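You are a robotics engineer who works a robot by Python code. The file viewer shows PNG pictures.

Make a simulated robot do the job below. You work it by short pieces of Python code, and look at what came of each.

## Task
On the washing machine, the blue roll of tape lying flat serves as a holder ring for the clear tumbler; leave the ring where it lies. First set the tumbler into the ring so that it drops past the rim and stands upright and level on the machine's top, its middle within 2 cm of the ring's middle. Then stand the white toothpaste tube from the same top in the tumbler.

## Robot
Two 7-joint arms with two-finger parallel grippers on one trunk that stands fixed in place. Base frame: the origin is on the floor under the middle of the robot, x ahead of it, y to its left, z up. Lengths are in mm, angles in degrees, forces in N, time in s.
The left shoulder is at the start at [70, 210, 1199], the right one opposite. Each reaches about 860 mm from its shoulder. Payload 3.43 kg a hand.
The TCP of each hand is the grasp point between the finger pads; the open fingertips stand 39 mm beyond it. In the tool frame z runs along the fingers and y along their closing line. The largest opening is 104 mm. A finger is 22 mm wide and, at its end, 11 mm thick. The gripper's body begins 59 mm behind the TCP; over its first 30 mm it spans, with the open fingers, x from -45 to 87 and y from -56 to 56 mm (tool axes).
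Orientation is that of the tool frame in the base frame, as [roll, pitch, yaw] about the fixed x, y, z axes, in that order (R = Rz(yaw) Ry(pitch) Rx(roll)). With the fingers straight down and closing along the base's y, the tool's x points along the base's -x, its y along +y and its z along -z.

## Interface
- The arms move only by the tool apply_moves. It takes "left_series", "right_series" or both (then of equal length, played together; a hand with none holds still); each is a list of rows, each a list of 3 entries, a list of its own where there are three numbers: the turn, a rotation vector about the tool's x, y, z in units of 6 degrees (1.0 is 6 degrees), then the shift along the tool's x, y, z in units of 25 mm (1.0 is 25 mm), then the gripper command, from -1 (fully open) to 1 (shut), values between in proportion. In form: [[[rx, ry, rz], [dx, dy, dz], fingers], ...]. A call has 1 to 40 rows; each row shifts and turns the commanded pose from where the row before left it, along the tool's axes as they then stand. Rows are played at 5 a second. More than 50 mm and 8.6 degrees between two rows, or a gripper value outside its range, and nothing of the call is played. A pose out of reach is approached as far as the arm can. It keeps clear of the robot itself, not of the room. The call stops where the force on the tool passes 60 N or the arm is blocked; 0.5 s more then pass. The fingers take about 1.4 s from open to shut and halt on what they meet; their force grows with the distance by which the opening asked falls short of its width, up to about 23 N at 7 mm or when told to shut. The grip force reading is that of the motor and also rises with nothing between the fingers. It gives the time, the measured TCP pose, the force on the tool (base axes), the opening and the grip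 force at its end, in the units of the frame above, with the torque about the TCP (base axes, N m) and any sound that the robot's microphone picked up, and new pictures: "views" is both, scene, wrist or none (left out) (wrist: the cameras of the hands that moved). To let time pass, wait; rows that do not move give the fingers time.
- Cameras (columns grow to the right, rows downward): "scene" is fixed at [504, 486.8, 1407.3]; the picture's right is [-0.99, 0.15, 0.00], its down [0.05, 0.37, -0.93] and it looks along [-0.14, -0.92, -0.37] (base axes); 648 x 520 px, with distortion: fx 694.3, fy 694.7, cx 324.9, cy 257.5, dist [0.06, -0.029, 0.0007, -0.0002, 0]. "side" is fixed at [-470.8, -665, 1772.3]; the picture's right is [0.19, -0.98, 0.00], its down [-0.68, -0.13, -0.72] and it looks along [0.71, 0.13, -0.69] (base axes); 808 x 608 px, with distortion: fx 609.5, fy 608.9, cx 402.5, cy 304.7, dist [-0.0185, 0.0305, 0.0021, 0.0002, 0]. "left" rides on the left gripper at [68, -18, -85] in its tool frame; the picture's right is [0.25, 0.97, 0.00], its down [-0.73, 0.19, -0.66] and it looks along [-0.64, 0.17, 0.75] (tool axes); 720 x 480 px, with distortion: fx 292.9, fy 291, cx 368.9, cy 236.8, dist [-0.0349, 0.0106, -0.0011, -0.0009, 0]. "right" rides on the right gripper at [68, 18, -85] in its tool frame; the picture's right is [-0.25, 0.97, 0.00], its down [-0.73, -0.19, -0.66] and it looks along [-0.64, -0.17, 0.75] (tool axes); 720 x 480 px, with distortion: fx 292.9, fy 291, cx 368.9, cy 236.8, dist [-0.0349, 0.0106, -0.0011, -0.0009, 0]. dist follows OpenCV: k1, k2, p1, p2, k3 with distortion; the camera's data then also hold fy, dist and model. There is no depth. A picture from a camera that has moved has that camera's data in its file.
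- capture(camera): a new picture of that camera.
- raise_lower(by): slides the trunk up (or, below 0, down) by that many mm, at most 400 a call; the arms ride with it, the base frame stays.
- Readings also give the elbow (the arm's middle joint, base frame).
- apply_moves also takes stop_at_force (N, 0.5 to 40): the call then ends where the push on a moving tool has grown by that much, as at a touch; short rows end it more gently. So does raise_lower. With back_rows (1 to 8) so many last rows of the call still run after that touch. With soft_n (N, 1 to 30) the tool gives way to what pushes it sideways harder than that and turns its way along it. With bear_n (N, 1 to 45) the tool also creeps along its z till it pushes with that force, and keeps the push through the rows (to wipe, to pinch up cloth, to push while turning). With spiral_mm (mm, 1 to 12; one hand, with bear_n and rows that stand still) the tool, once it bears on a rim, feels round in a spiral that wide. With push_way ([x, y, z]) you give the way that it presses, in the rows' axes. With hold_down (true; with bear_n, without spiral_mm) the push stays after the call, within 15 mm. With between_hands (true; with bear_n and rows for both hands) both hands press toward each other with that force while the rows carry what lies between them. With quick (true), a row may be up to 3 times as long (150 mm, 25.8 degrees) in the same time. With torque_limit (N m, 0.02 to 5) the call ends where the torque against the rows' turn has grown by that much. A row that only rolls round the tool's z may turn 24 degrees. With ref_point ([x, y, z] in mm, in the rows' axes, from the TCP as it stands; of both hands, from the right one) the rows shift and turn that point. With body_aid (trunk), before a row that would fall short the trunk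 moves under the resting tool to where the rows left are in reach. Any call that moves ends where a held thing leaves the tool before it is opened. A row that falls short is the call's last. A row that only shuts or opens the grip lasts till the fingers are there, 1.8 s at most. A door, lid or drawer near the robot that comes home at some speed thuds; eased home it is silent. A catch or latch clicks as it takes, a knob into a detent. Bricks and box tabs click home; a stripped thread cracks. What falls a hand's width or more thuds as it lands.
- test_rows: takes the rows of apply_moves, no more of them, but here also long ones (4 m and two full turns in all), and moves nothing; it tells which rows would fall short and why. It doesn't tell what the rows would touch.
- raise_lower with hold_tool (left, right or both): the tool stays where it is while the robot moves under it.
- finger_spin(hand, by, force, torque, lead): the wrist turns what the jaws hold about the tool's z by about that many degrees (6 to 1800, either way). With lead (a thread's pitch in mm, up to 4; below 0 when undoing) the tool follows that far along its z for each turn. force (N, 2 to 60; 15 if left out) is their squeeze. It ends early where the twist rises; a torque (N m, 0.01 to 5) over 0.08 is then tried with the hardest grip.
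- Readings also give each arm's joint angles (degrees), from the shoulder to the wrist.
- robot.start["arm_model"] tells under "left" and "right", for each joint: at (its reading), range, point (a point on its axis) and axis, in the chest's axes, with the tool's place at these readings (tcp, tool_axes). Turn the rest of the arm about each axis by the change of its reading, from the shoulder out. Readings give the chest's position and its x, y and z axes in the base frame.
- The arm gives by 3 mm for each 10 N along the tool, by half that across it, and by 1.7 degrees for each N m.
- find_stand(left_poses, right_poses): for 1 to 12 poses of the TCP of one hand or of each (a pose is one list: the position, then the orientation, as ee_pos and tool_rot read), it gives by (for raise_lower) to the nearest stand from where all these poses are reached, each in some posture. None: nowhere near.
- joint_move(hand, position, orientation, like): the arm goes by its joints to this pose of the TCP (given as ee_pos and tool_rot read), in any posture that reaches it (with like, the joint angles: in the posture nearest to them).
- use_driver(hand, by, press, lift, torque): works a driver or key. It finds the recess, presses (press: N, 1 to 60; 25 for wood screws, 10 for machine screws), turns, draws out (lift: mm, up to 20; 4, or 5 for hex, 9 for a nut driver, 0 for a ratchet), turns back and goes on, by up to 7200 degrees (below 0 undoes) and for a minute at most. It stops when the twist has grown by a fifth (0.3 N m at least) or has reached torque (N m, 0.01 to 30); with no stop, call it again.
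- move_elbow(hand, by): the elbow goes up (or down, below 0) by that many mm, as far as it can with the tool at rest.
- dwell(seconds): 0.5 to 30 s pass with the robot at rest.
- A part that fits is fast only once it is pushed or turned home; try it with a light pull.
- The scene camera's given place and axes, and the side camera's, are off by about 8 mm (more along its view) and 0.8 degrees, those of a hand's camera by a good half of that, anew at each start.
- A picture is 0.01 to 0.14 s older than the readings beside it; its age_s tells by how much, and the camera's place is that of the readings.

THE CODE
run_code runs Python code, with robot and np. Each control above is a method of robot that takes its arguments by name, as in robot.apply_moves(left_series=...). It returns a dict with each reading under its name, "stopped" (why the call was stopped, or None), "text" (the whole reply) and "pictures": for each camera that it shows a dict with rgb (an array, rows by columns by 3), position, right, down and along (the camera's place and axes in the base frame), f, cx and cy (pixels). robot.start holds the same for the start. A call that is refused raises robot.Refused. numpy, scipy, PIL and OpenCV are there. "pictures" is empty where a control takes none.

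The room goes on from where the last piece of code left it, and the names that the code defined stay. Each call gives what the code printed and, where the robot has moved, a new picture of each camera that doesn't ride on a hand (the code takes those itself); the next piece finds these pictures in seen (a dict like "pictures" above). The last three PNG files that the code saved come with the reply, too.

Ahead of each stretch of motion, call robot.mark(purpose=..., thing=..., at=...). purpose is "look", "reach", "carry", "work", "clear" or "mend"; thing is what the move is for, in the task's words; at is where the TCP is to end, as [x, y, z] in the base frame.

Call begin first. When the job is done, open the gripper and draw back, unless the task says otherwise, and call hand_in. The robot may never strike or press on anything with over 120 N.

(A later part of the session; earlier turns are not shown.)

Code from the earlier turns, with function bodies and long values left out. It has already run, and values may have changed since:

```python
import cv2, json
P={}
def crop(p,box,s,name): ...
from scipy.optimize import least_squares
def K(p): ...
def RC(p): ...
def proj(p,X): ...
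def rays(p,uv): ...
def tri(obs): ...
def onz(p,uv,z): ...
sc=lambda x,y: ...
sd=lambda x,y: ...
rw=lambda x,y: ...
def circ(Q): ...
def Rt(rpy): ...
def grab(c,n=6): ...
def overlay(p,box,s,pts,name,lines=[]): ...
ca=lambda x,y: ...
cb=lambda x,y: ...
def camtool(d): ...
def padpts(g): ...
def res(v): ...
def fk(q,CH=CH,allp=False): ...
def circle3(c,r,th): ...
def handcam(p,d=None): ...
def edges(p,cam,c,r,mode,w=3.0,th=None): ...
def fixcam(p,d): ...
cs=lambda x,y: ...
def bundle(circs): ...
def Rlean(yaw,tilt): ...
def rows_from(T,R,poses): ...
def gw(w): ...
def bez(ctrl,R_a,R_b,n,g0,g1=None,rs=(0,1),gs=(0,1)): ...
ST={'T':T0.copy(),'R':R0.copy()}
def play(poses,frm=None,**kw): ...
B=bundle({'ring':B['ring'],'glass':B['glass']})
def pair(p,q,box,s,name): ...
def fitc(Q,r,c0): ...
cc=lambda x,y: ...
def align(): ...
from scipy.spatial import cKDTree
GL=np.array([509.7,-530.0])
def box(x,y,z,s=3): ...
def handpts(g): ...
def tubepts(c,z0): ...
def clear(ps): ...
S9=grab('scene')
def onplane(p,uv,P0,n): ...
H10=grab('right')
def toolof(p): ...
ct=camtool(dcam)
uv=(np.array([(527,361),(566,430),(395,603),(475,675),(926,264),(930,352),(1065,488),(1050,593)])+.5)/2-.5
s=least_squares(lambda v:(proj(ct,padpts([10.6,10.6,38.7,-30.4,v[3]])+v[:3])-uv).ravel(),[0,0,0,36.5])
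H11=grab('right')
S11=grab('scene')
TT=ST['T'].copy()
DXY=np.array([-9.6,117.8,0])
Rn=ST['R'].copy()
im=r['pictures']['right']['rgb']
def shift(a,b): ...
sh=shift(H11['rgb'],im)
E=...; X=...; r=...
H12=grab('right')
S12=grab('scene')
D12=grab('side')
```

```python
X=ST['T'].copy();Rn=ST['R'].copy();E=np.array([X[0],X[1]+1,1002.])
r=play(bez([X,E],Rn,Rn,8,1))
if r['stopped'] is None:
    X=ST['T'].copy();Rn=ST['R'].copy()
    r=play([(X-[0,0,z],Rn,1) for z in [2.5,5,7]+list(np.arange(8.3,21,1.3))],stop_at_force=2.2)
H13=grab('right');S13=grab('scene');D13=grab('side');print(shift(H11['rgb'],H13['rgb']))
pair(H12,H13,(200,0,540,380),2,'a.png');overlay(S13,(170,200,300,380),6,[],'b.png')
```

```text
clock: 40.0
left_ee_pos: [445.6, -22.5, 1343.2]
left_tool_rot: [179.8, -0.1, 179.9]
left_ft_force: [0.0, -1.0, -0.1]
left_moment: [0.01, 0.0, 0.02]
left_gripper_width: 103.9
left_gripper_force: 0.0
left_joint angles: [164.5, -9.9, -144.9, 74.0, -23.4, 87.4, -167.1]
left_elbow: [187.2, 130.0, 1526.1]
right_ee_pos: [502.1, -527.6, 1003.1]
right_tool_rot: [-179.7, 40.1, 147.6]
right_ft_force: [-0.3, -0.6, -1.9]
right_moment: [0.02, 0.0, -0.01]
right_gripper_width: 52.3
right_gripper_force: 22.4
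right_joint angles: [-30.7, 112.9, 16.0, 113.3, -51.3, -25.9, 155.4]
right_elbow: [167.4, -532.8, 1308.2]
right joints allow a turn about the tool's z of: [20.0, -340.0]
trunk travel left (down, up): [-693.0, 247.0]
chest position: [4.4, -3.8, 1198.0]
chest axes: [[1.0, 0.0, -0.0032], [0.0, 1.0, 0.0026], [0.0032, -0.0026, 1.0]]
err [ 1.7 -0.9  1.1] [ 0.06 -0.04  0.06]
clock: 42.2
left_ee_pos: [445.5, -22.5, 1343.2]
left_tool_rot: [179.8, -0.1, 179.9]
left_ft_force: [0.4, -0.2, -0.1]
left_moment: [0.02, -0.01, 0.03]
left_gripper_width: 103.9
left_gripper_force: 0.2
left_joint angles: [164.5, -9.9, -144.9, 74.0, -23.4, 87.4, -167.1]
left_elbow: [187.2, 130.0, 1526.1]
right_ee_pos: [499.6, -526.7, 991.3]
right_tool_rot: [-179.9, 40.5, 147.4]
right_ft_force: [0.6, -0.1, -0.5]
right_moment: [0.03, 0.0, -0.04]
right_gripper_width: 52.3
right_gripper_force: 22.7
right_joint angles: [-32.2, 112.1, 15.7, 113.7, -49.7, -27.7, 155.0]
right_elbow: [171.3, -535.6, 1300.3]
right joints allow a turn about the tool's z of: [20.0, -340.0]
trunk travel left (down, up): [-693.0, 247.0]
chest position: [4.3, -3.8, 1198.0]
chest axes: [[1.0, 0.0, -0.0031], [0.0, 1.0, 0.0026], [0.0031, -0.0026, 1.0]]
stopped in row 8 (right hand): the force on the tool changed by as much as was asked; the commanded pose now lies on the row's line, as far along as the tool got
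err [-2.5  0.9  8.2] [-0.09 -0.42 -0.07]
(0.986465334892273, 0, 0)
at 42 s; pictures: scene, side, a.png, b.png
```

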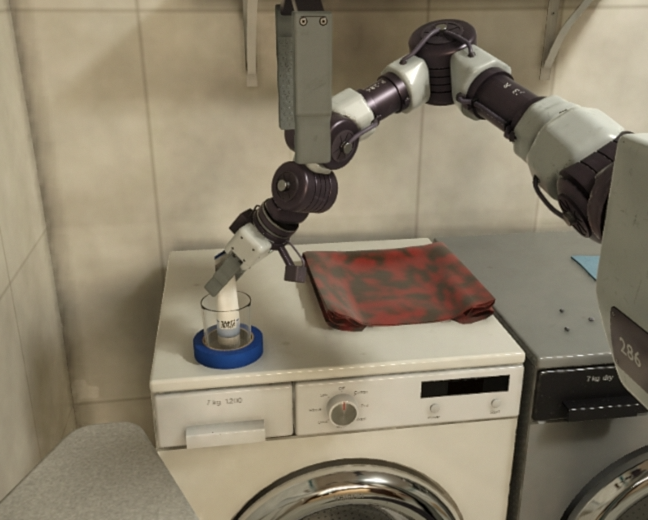

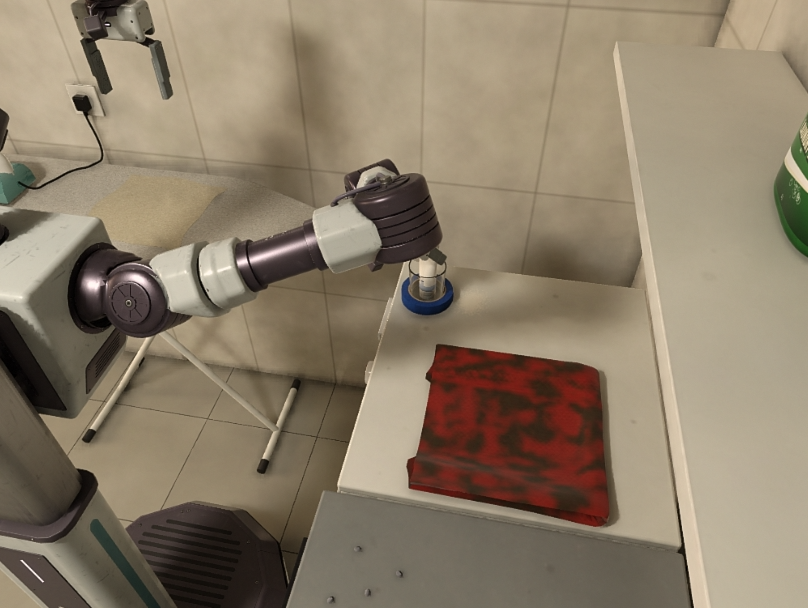

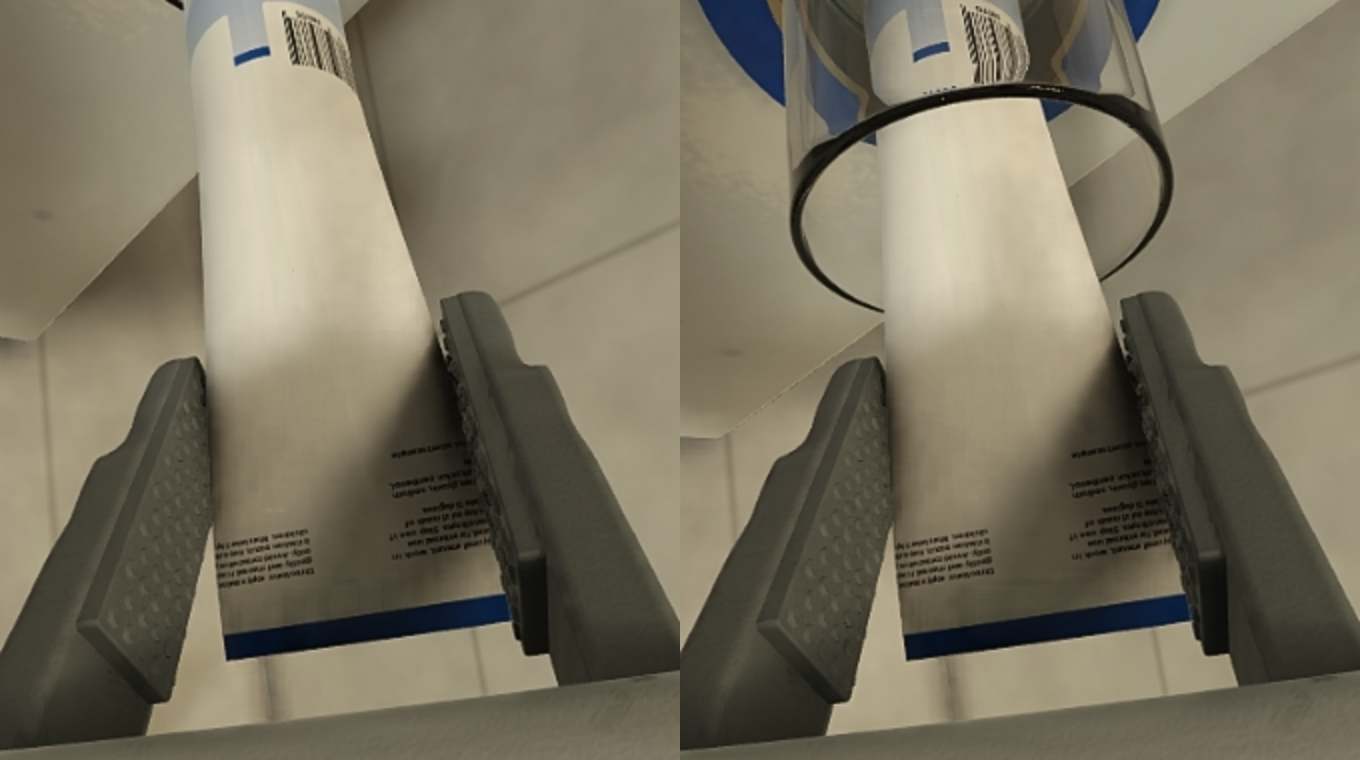

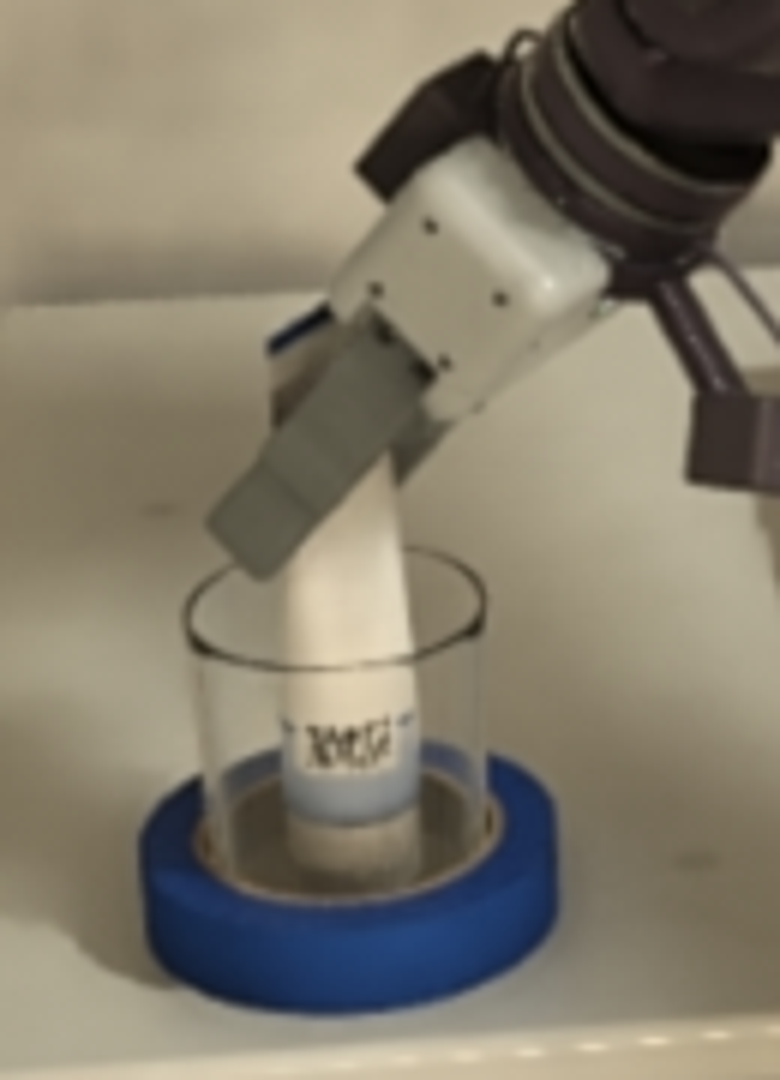

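```python
X=ST['T'].copy();Rn=ST['R'].copy();z=Rn[:,2]
E=X-105*z+[0,0,55]
ps=[(X,Rn,gw(74))]+bez([X,X-85*z,E],Rn,Rlean(-24,32),10,gw(78),-1,rs=(.45,1),gs=(0,.7))
t=robot.test_rows(right_series=rows_from(X,Rn,ps))['text'];print(t)
kt=cKDTree(tubepts(GL,860));clear(ps)
assert t=='every row is in reach'
robot.mark(purpose='clear',thing='white toothpaste tube',at=E.tolist())
r=play(ps)
H14=grab('right');S14=grab('scene');D14=grab('side')
overlay(H14,(0,0,720,480),2,[],'a.png');pair(P['scene'],S14,(180,210,280,380),6,'b.png');pair(P['side'],D14,(385,200,510,325),5,'c.png')
```

```text
every row is in reach
[ 500. -527.  991.] tube 9 glass 14
[ 496. -524.  997.] tube 11 glass 19
[ 489. -520. 1006.] tube 13 glass 29
[ 481. -515. 1020.] tube 15 glass 42
[ 472. -509. 1036.] tube 18 glass 59
[ 463. -503. 1054.] tube 29 glass 79
[ 456. -499. 1073.] tube 45 glass 100
[ 450. -495. 1092.] tube 60 glass 118
[ 446. -492. 1107.] tube 73 glass 134
[ 443. -491. 1119.] tube 83 glass 145
[ 442. -490. 1126.] tube 89 glass 152
clock: 45.8
left_ee_pos: [445.4, -22.4, 1343.2]
left_tool_rot: [179.8, -0.1, 179.9]
left_ft_force: [-0.1, -0.5, 0.2]
left_moment: [0.0, 0.02, -0.03]
left_gripper_width: 103.9
left_gripper_force: 0.0
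left_joint angles: [164.4, -10.0, -145.0, 73.9, -23.4, 87.4, -167.1]
left_elbow: [188.2, 130.2, 1525.2]
right_ee_pos: [443.9, -490.2, 1127.5]
right_tool_rot: [179.9, 31.9, 155.8]
right_ft_force: [0.0, 0.2, 0.8]
right_moment: [-0.01, 0.0, -0.03]
right_gripper_width: 104.0
right_gripper_force: 0.0
right_joint angles: [-2.5, 115.7, 15.2, 119.4, -71.0, 0.1, 152.4]
right_elbow: [104.8, -525.7, 1356.8]
right joints allow a turn about the tool's z of: [20.0, -330.0]
trunk travel left (down, up): [-693.0, 247.0]
chest position: [3.2, -2.6, 1198.0]
chest axes: [[1.0, 0.0, -0.0026], [0.0, 1.0, 0.0023], [0.0026, -0.0023, 1.0]]
err [ 1.65 -0.39  1.36] [ 0.12  0.06 -0.15]
at 46 s; pictures: scene, side, a.png, b.png, c.png
```

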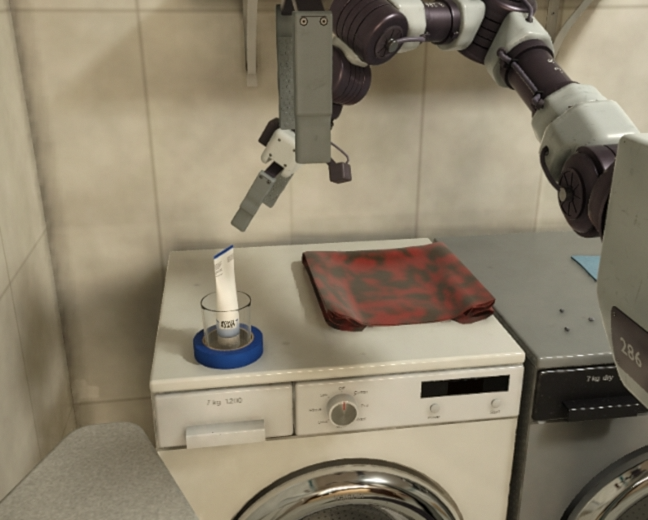

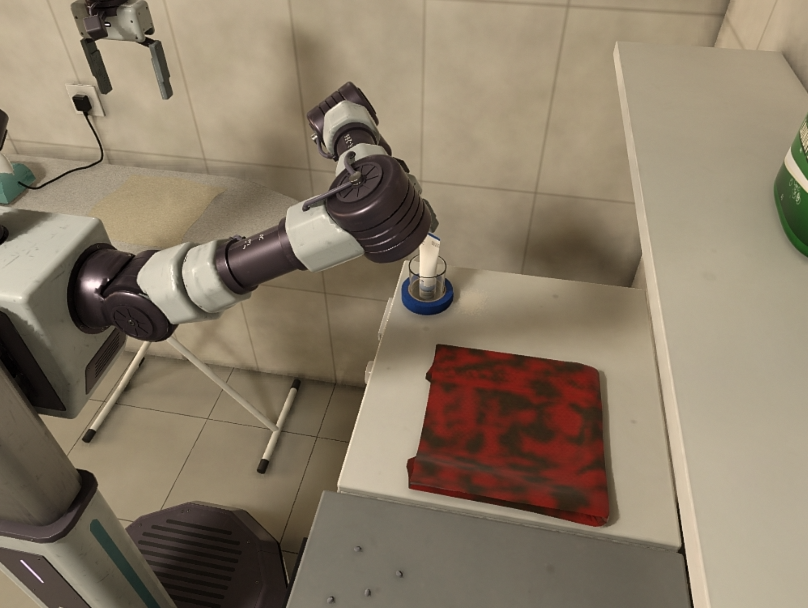

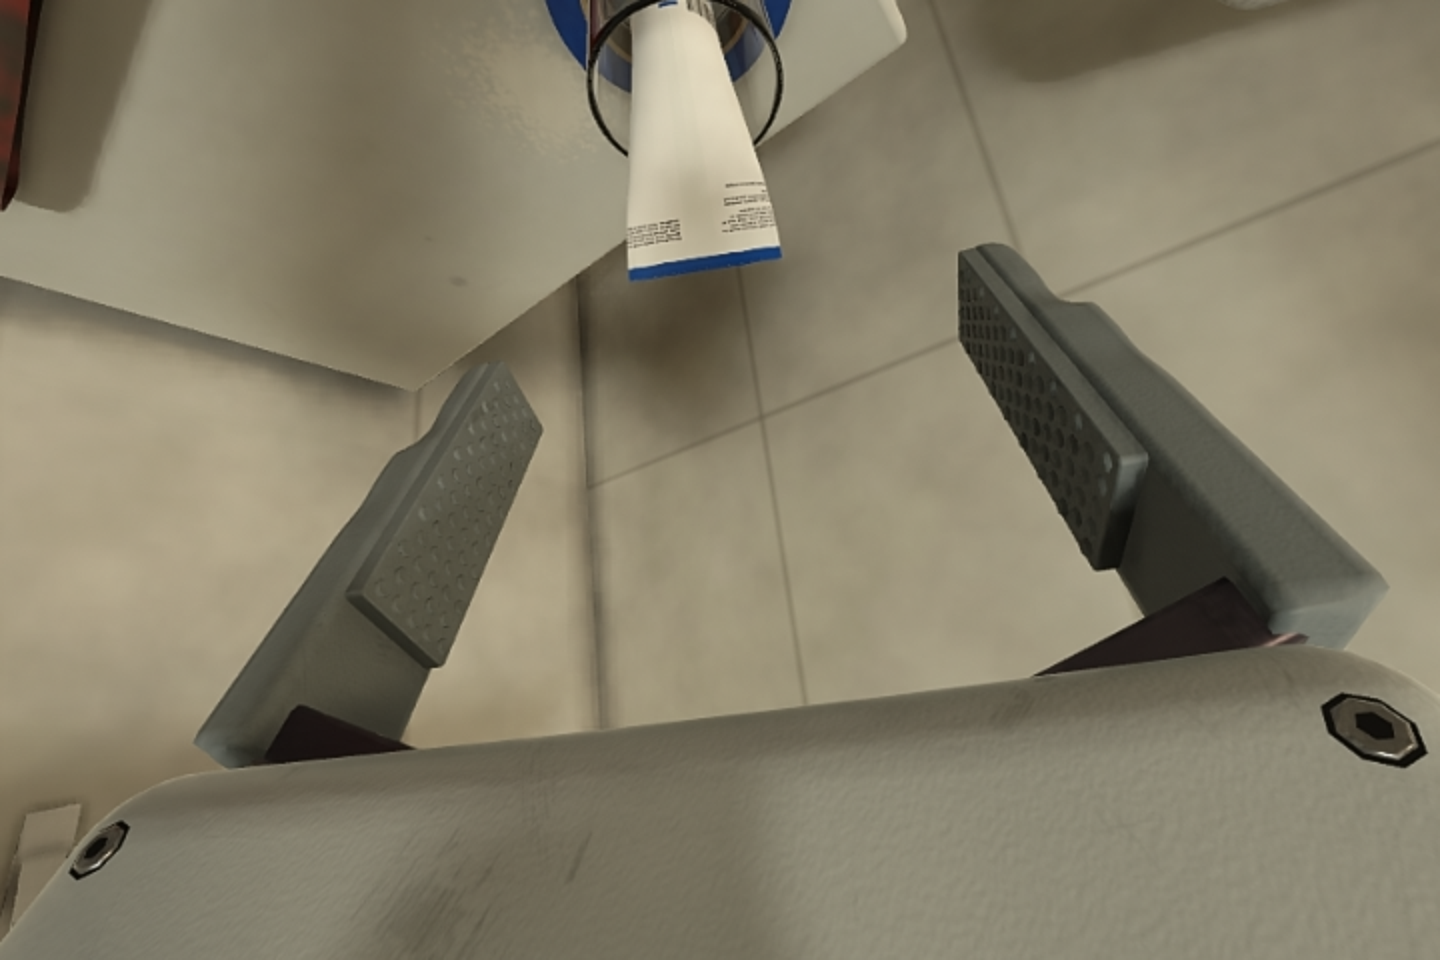

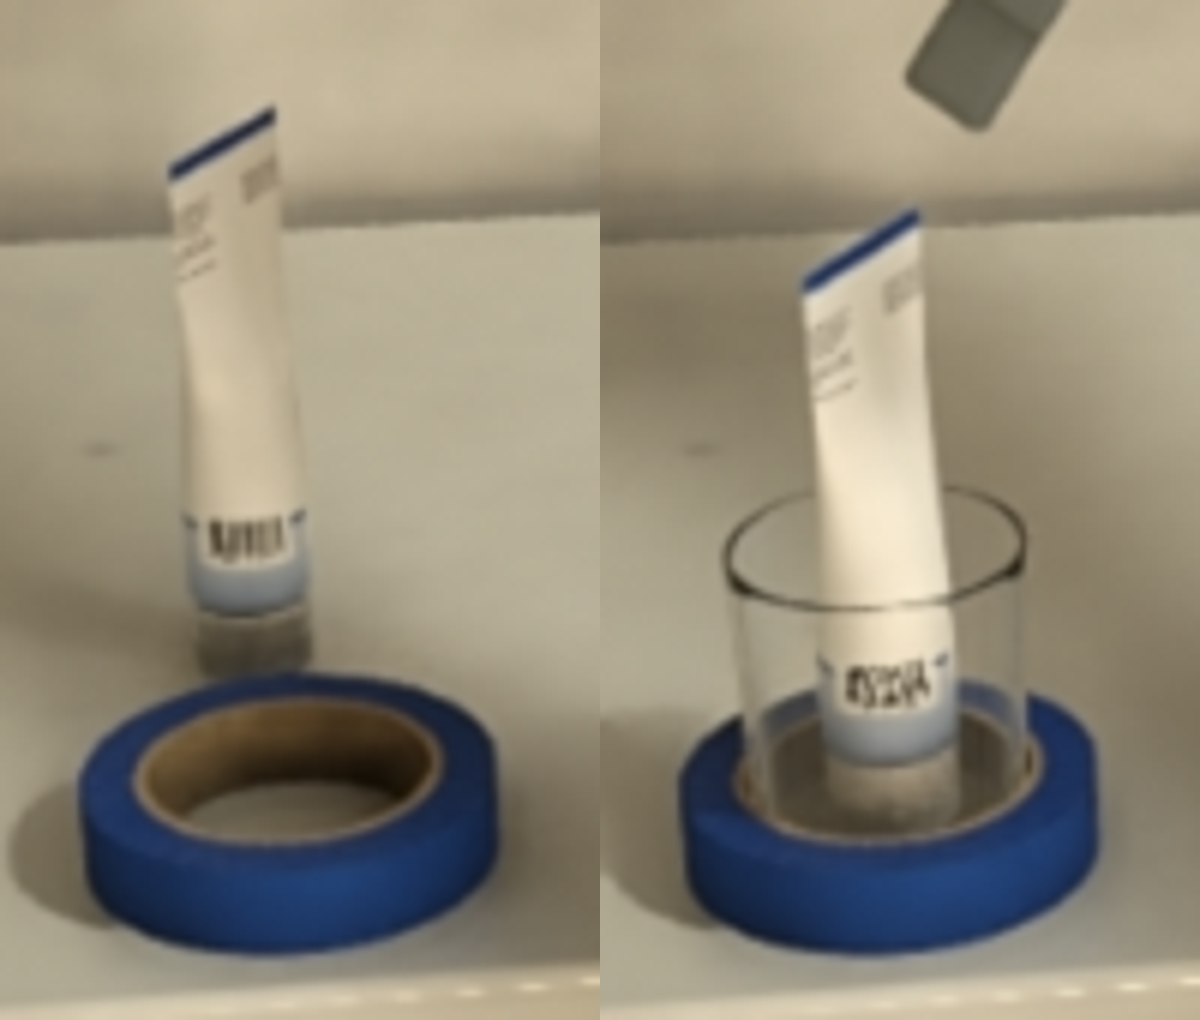

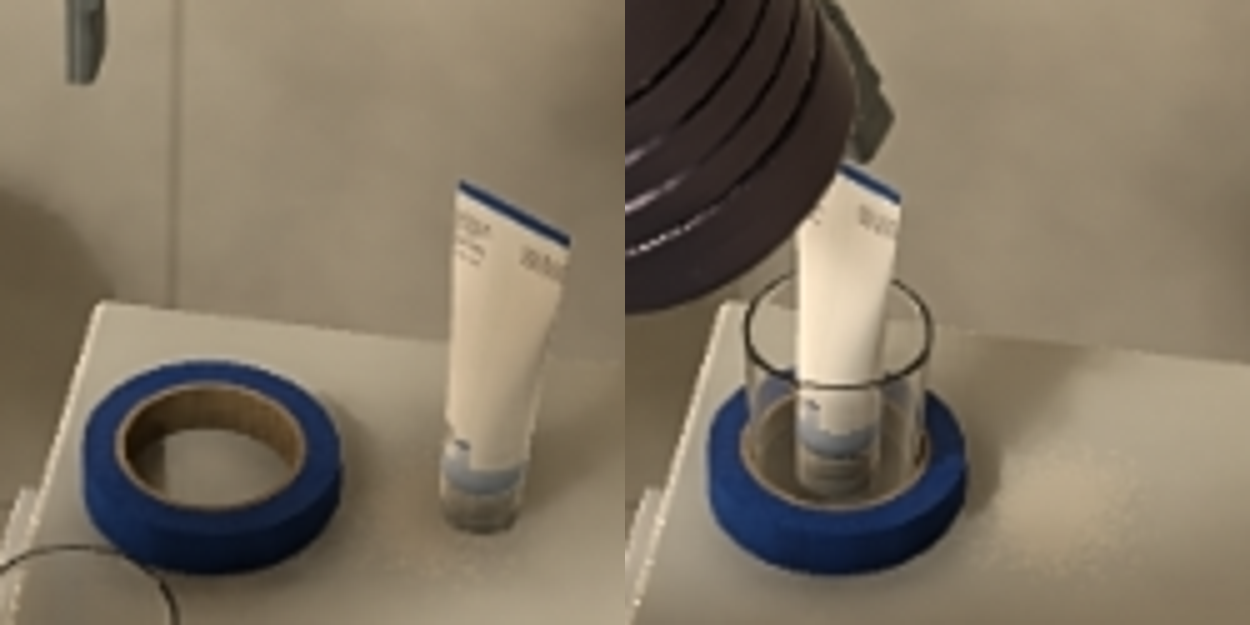

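```python
v=B['v']
for p,d in((S14,v[11:17]),(D14,v[17:23])):
    c=fixcam(p,d);g=edges(p,c,[*GL,940.5],39,'dark',2.5);print('rim',fitc(onz(c,g,940.5),39,GL))
    a=np.arctan2(c['position'][1]-GL[1],c['position'][0]-GL[0])
    e=edges(p,c,B['ring'][:3],41.5,'toblue',2,th=a+np.linspace(-1.4,1.4,40));print('ring',fitc(onz(c,e,873.1),41.5,GL),'was',B['ring'][:2])
```

```text
rim (array([ 509.41, -528.98]), 0.69)
ring (array([ 509.17, -529.2 ]), 0.24) was [ 509.35 -529.46]
rim (array([ 508.74, -529.29]), 0.83)
ring (array([ 508.68, -529.87]), 0.28) was [ 509.35 -529.46]
at 46 s; pictures: none, as the robot has not moved
```

Request:
hand_in()

```text
Handed in.
```

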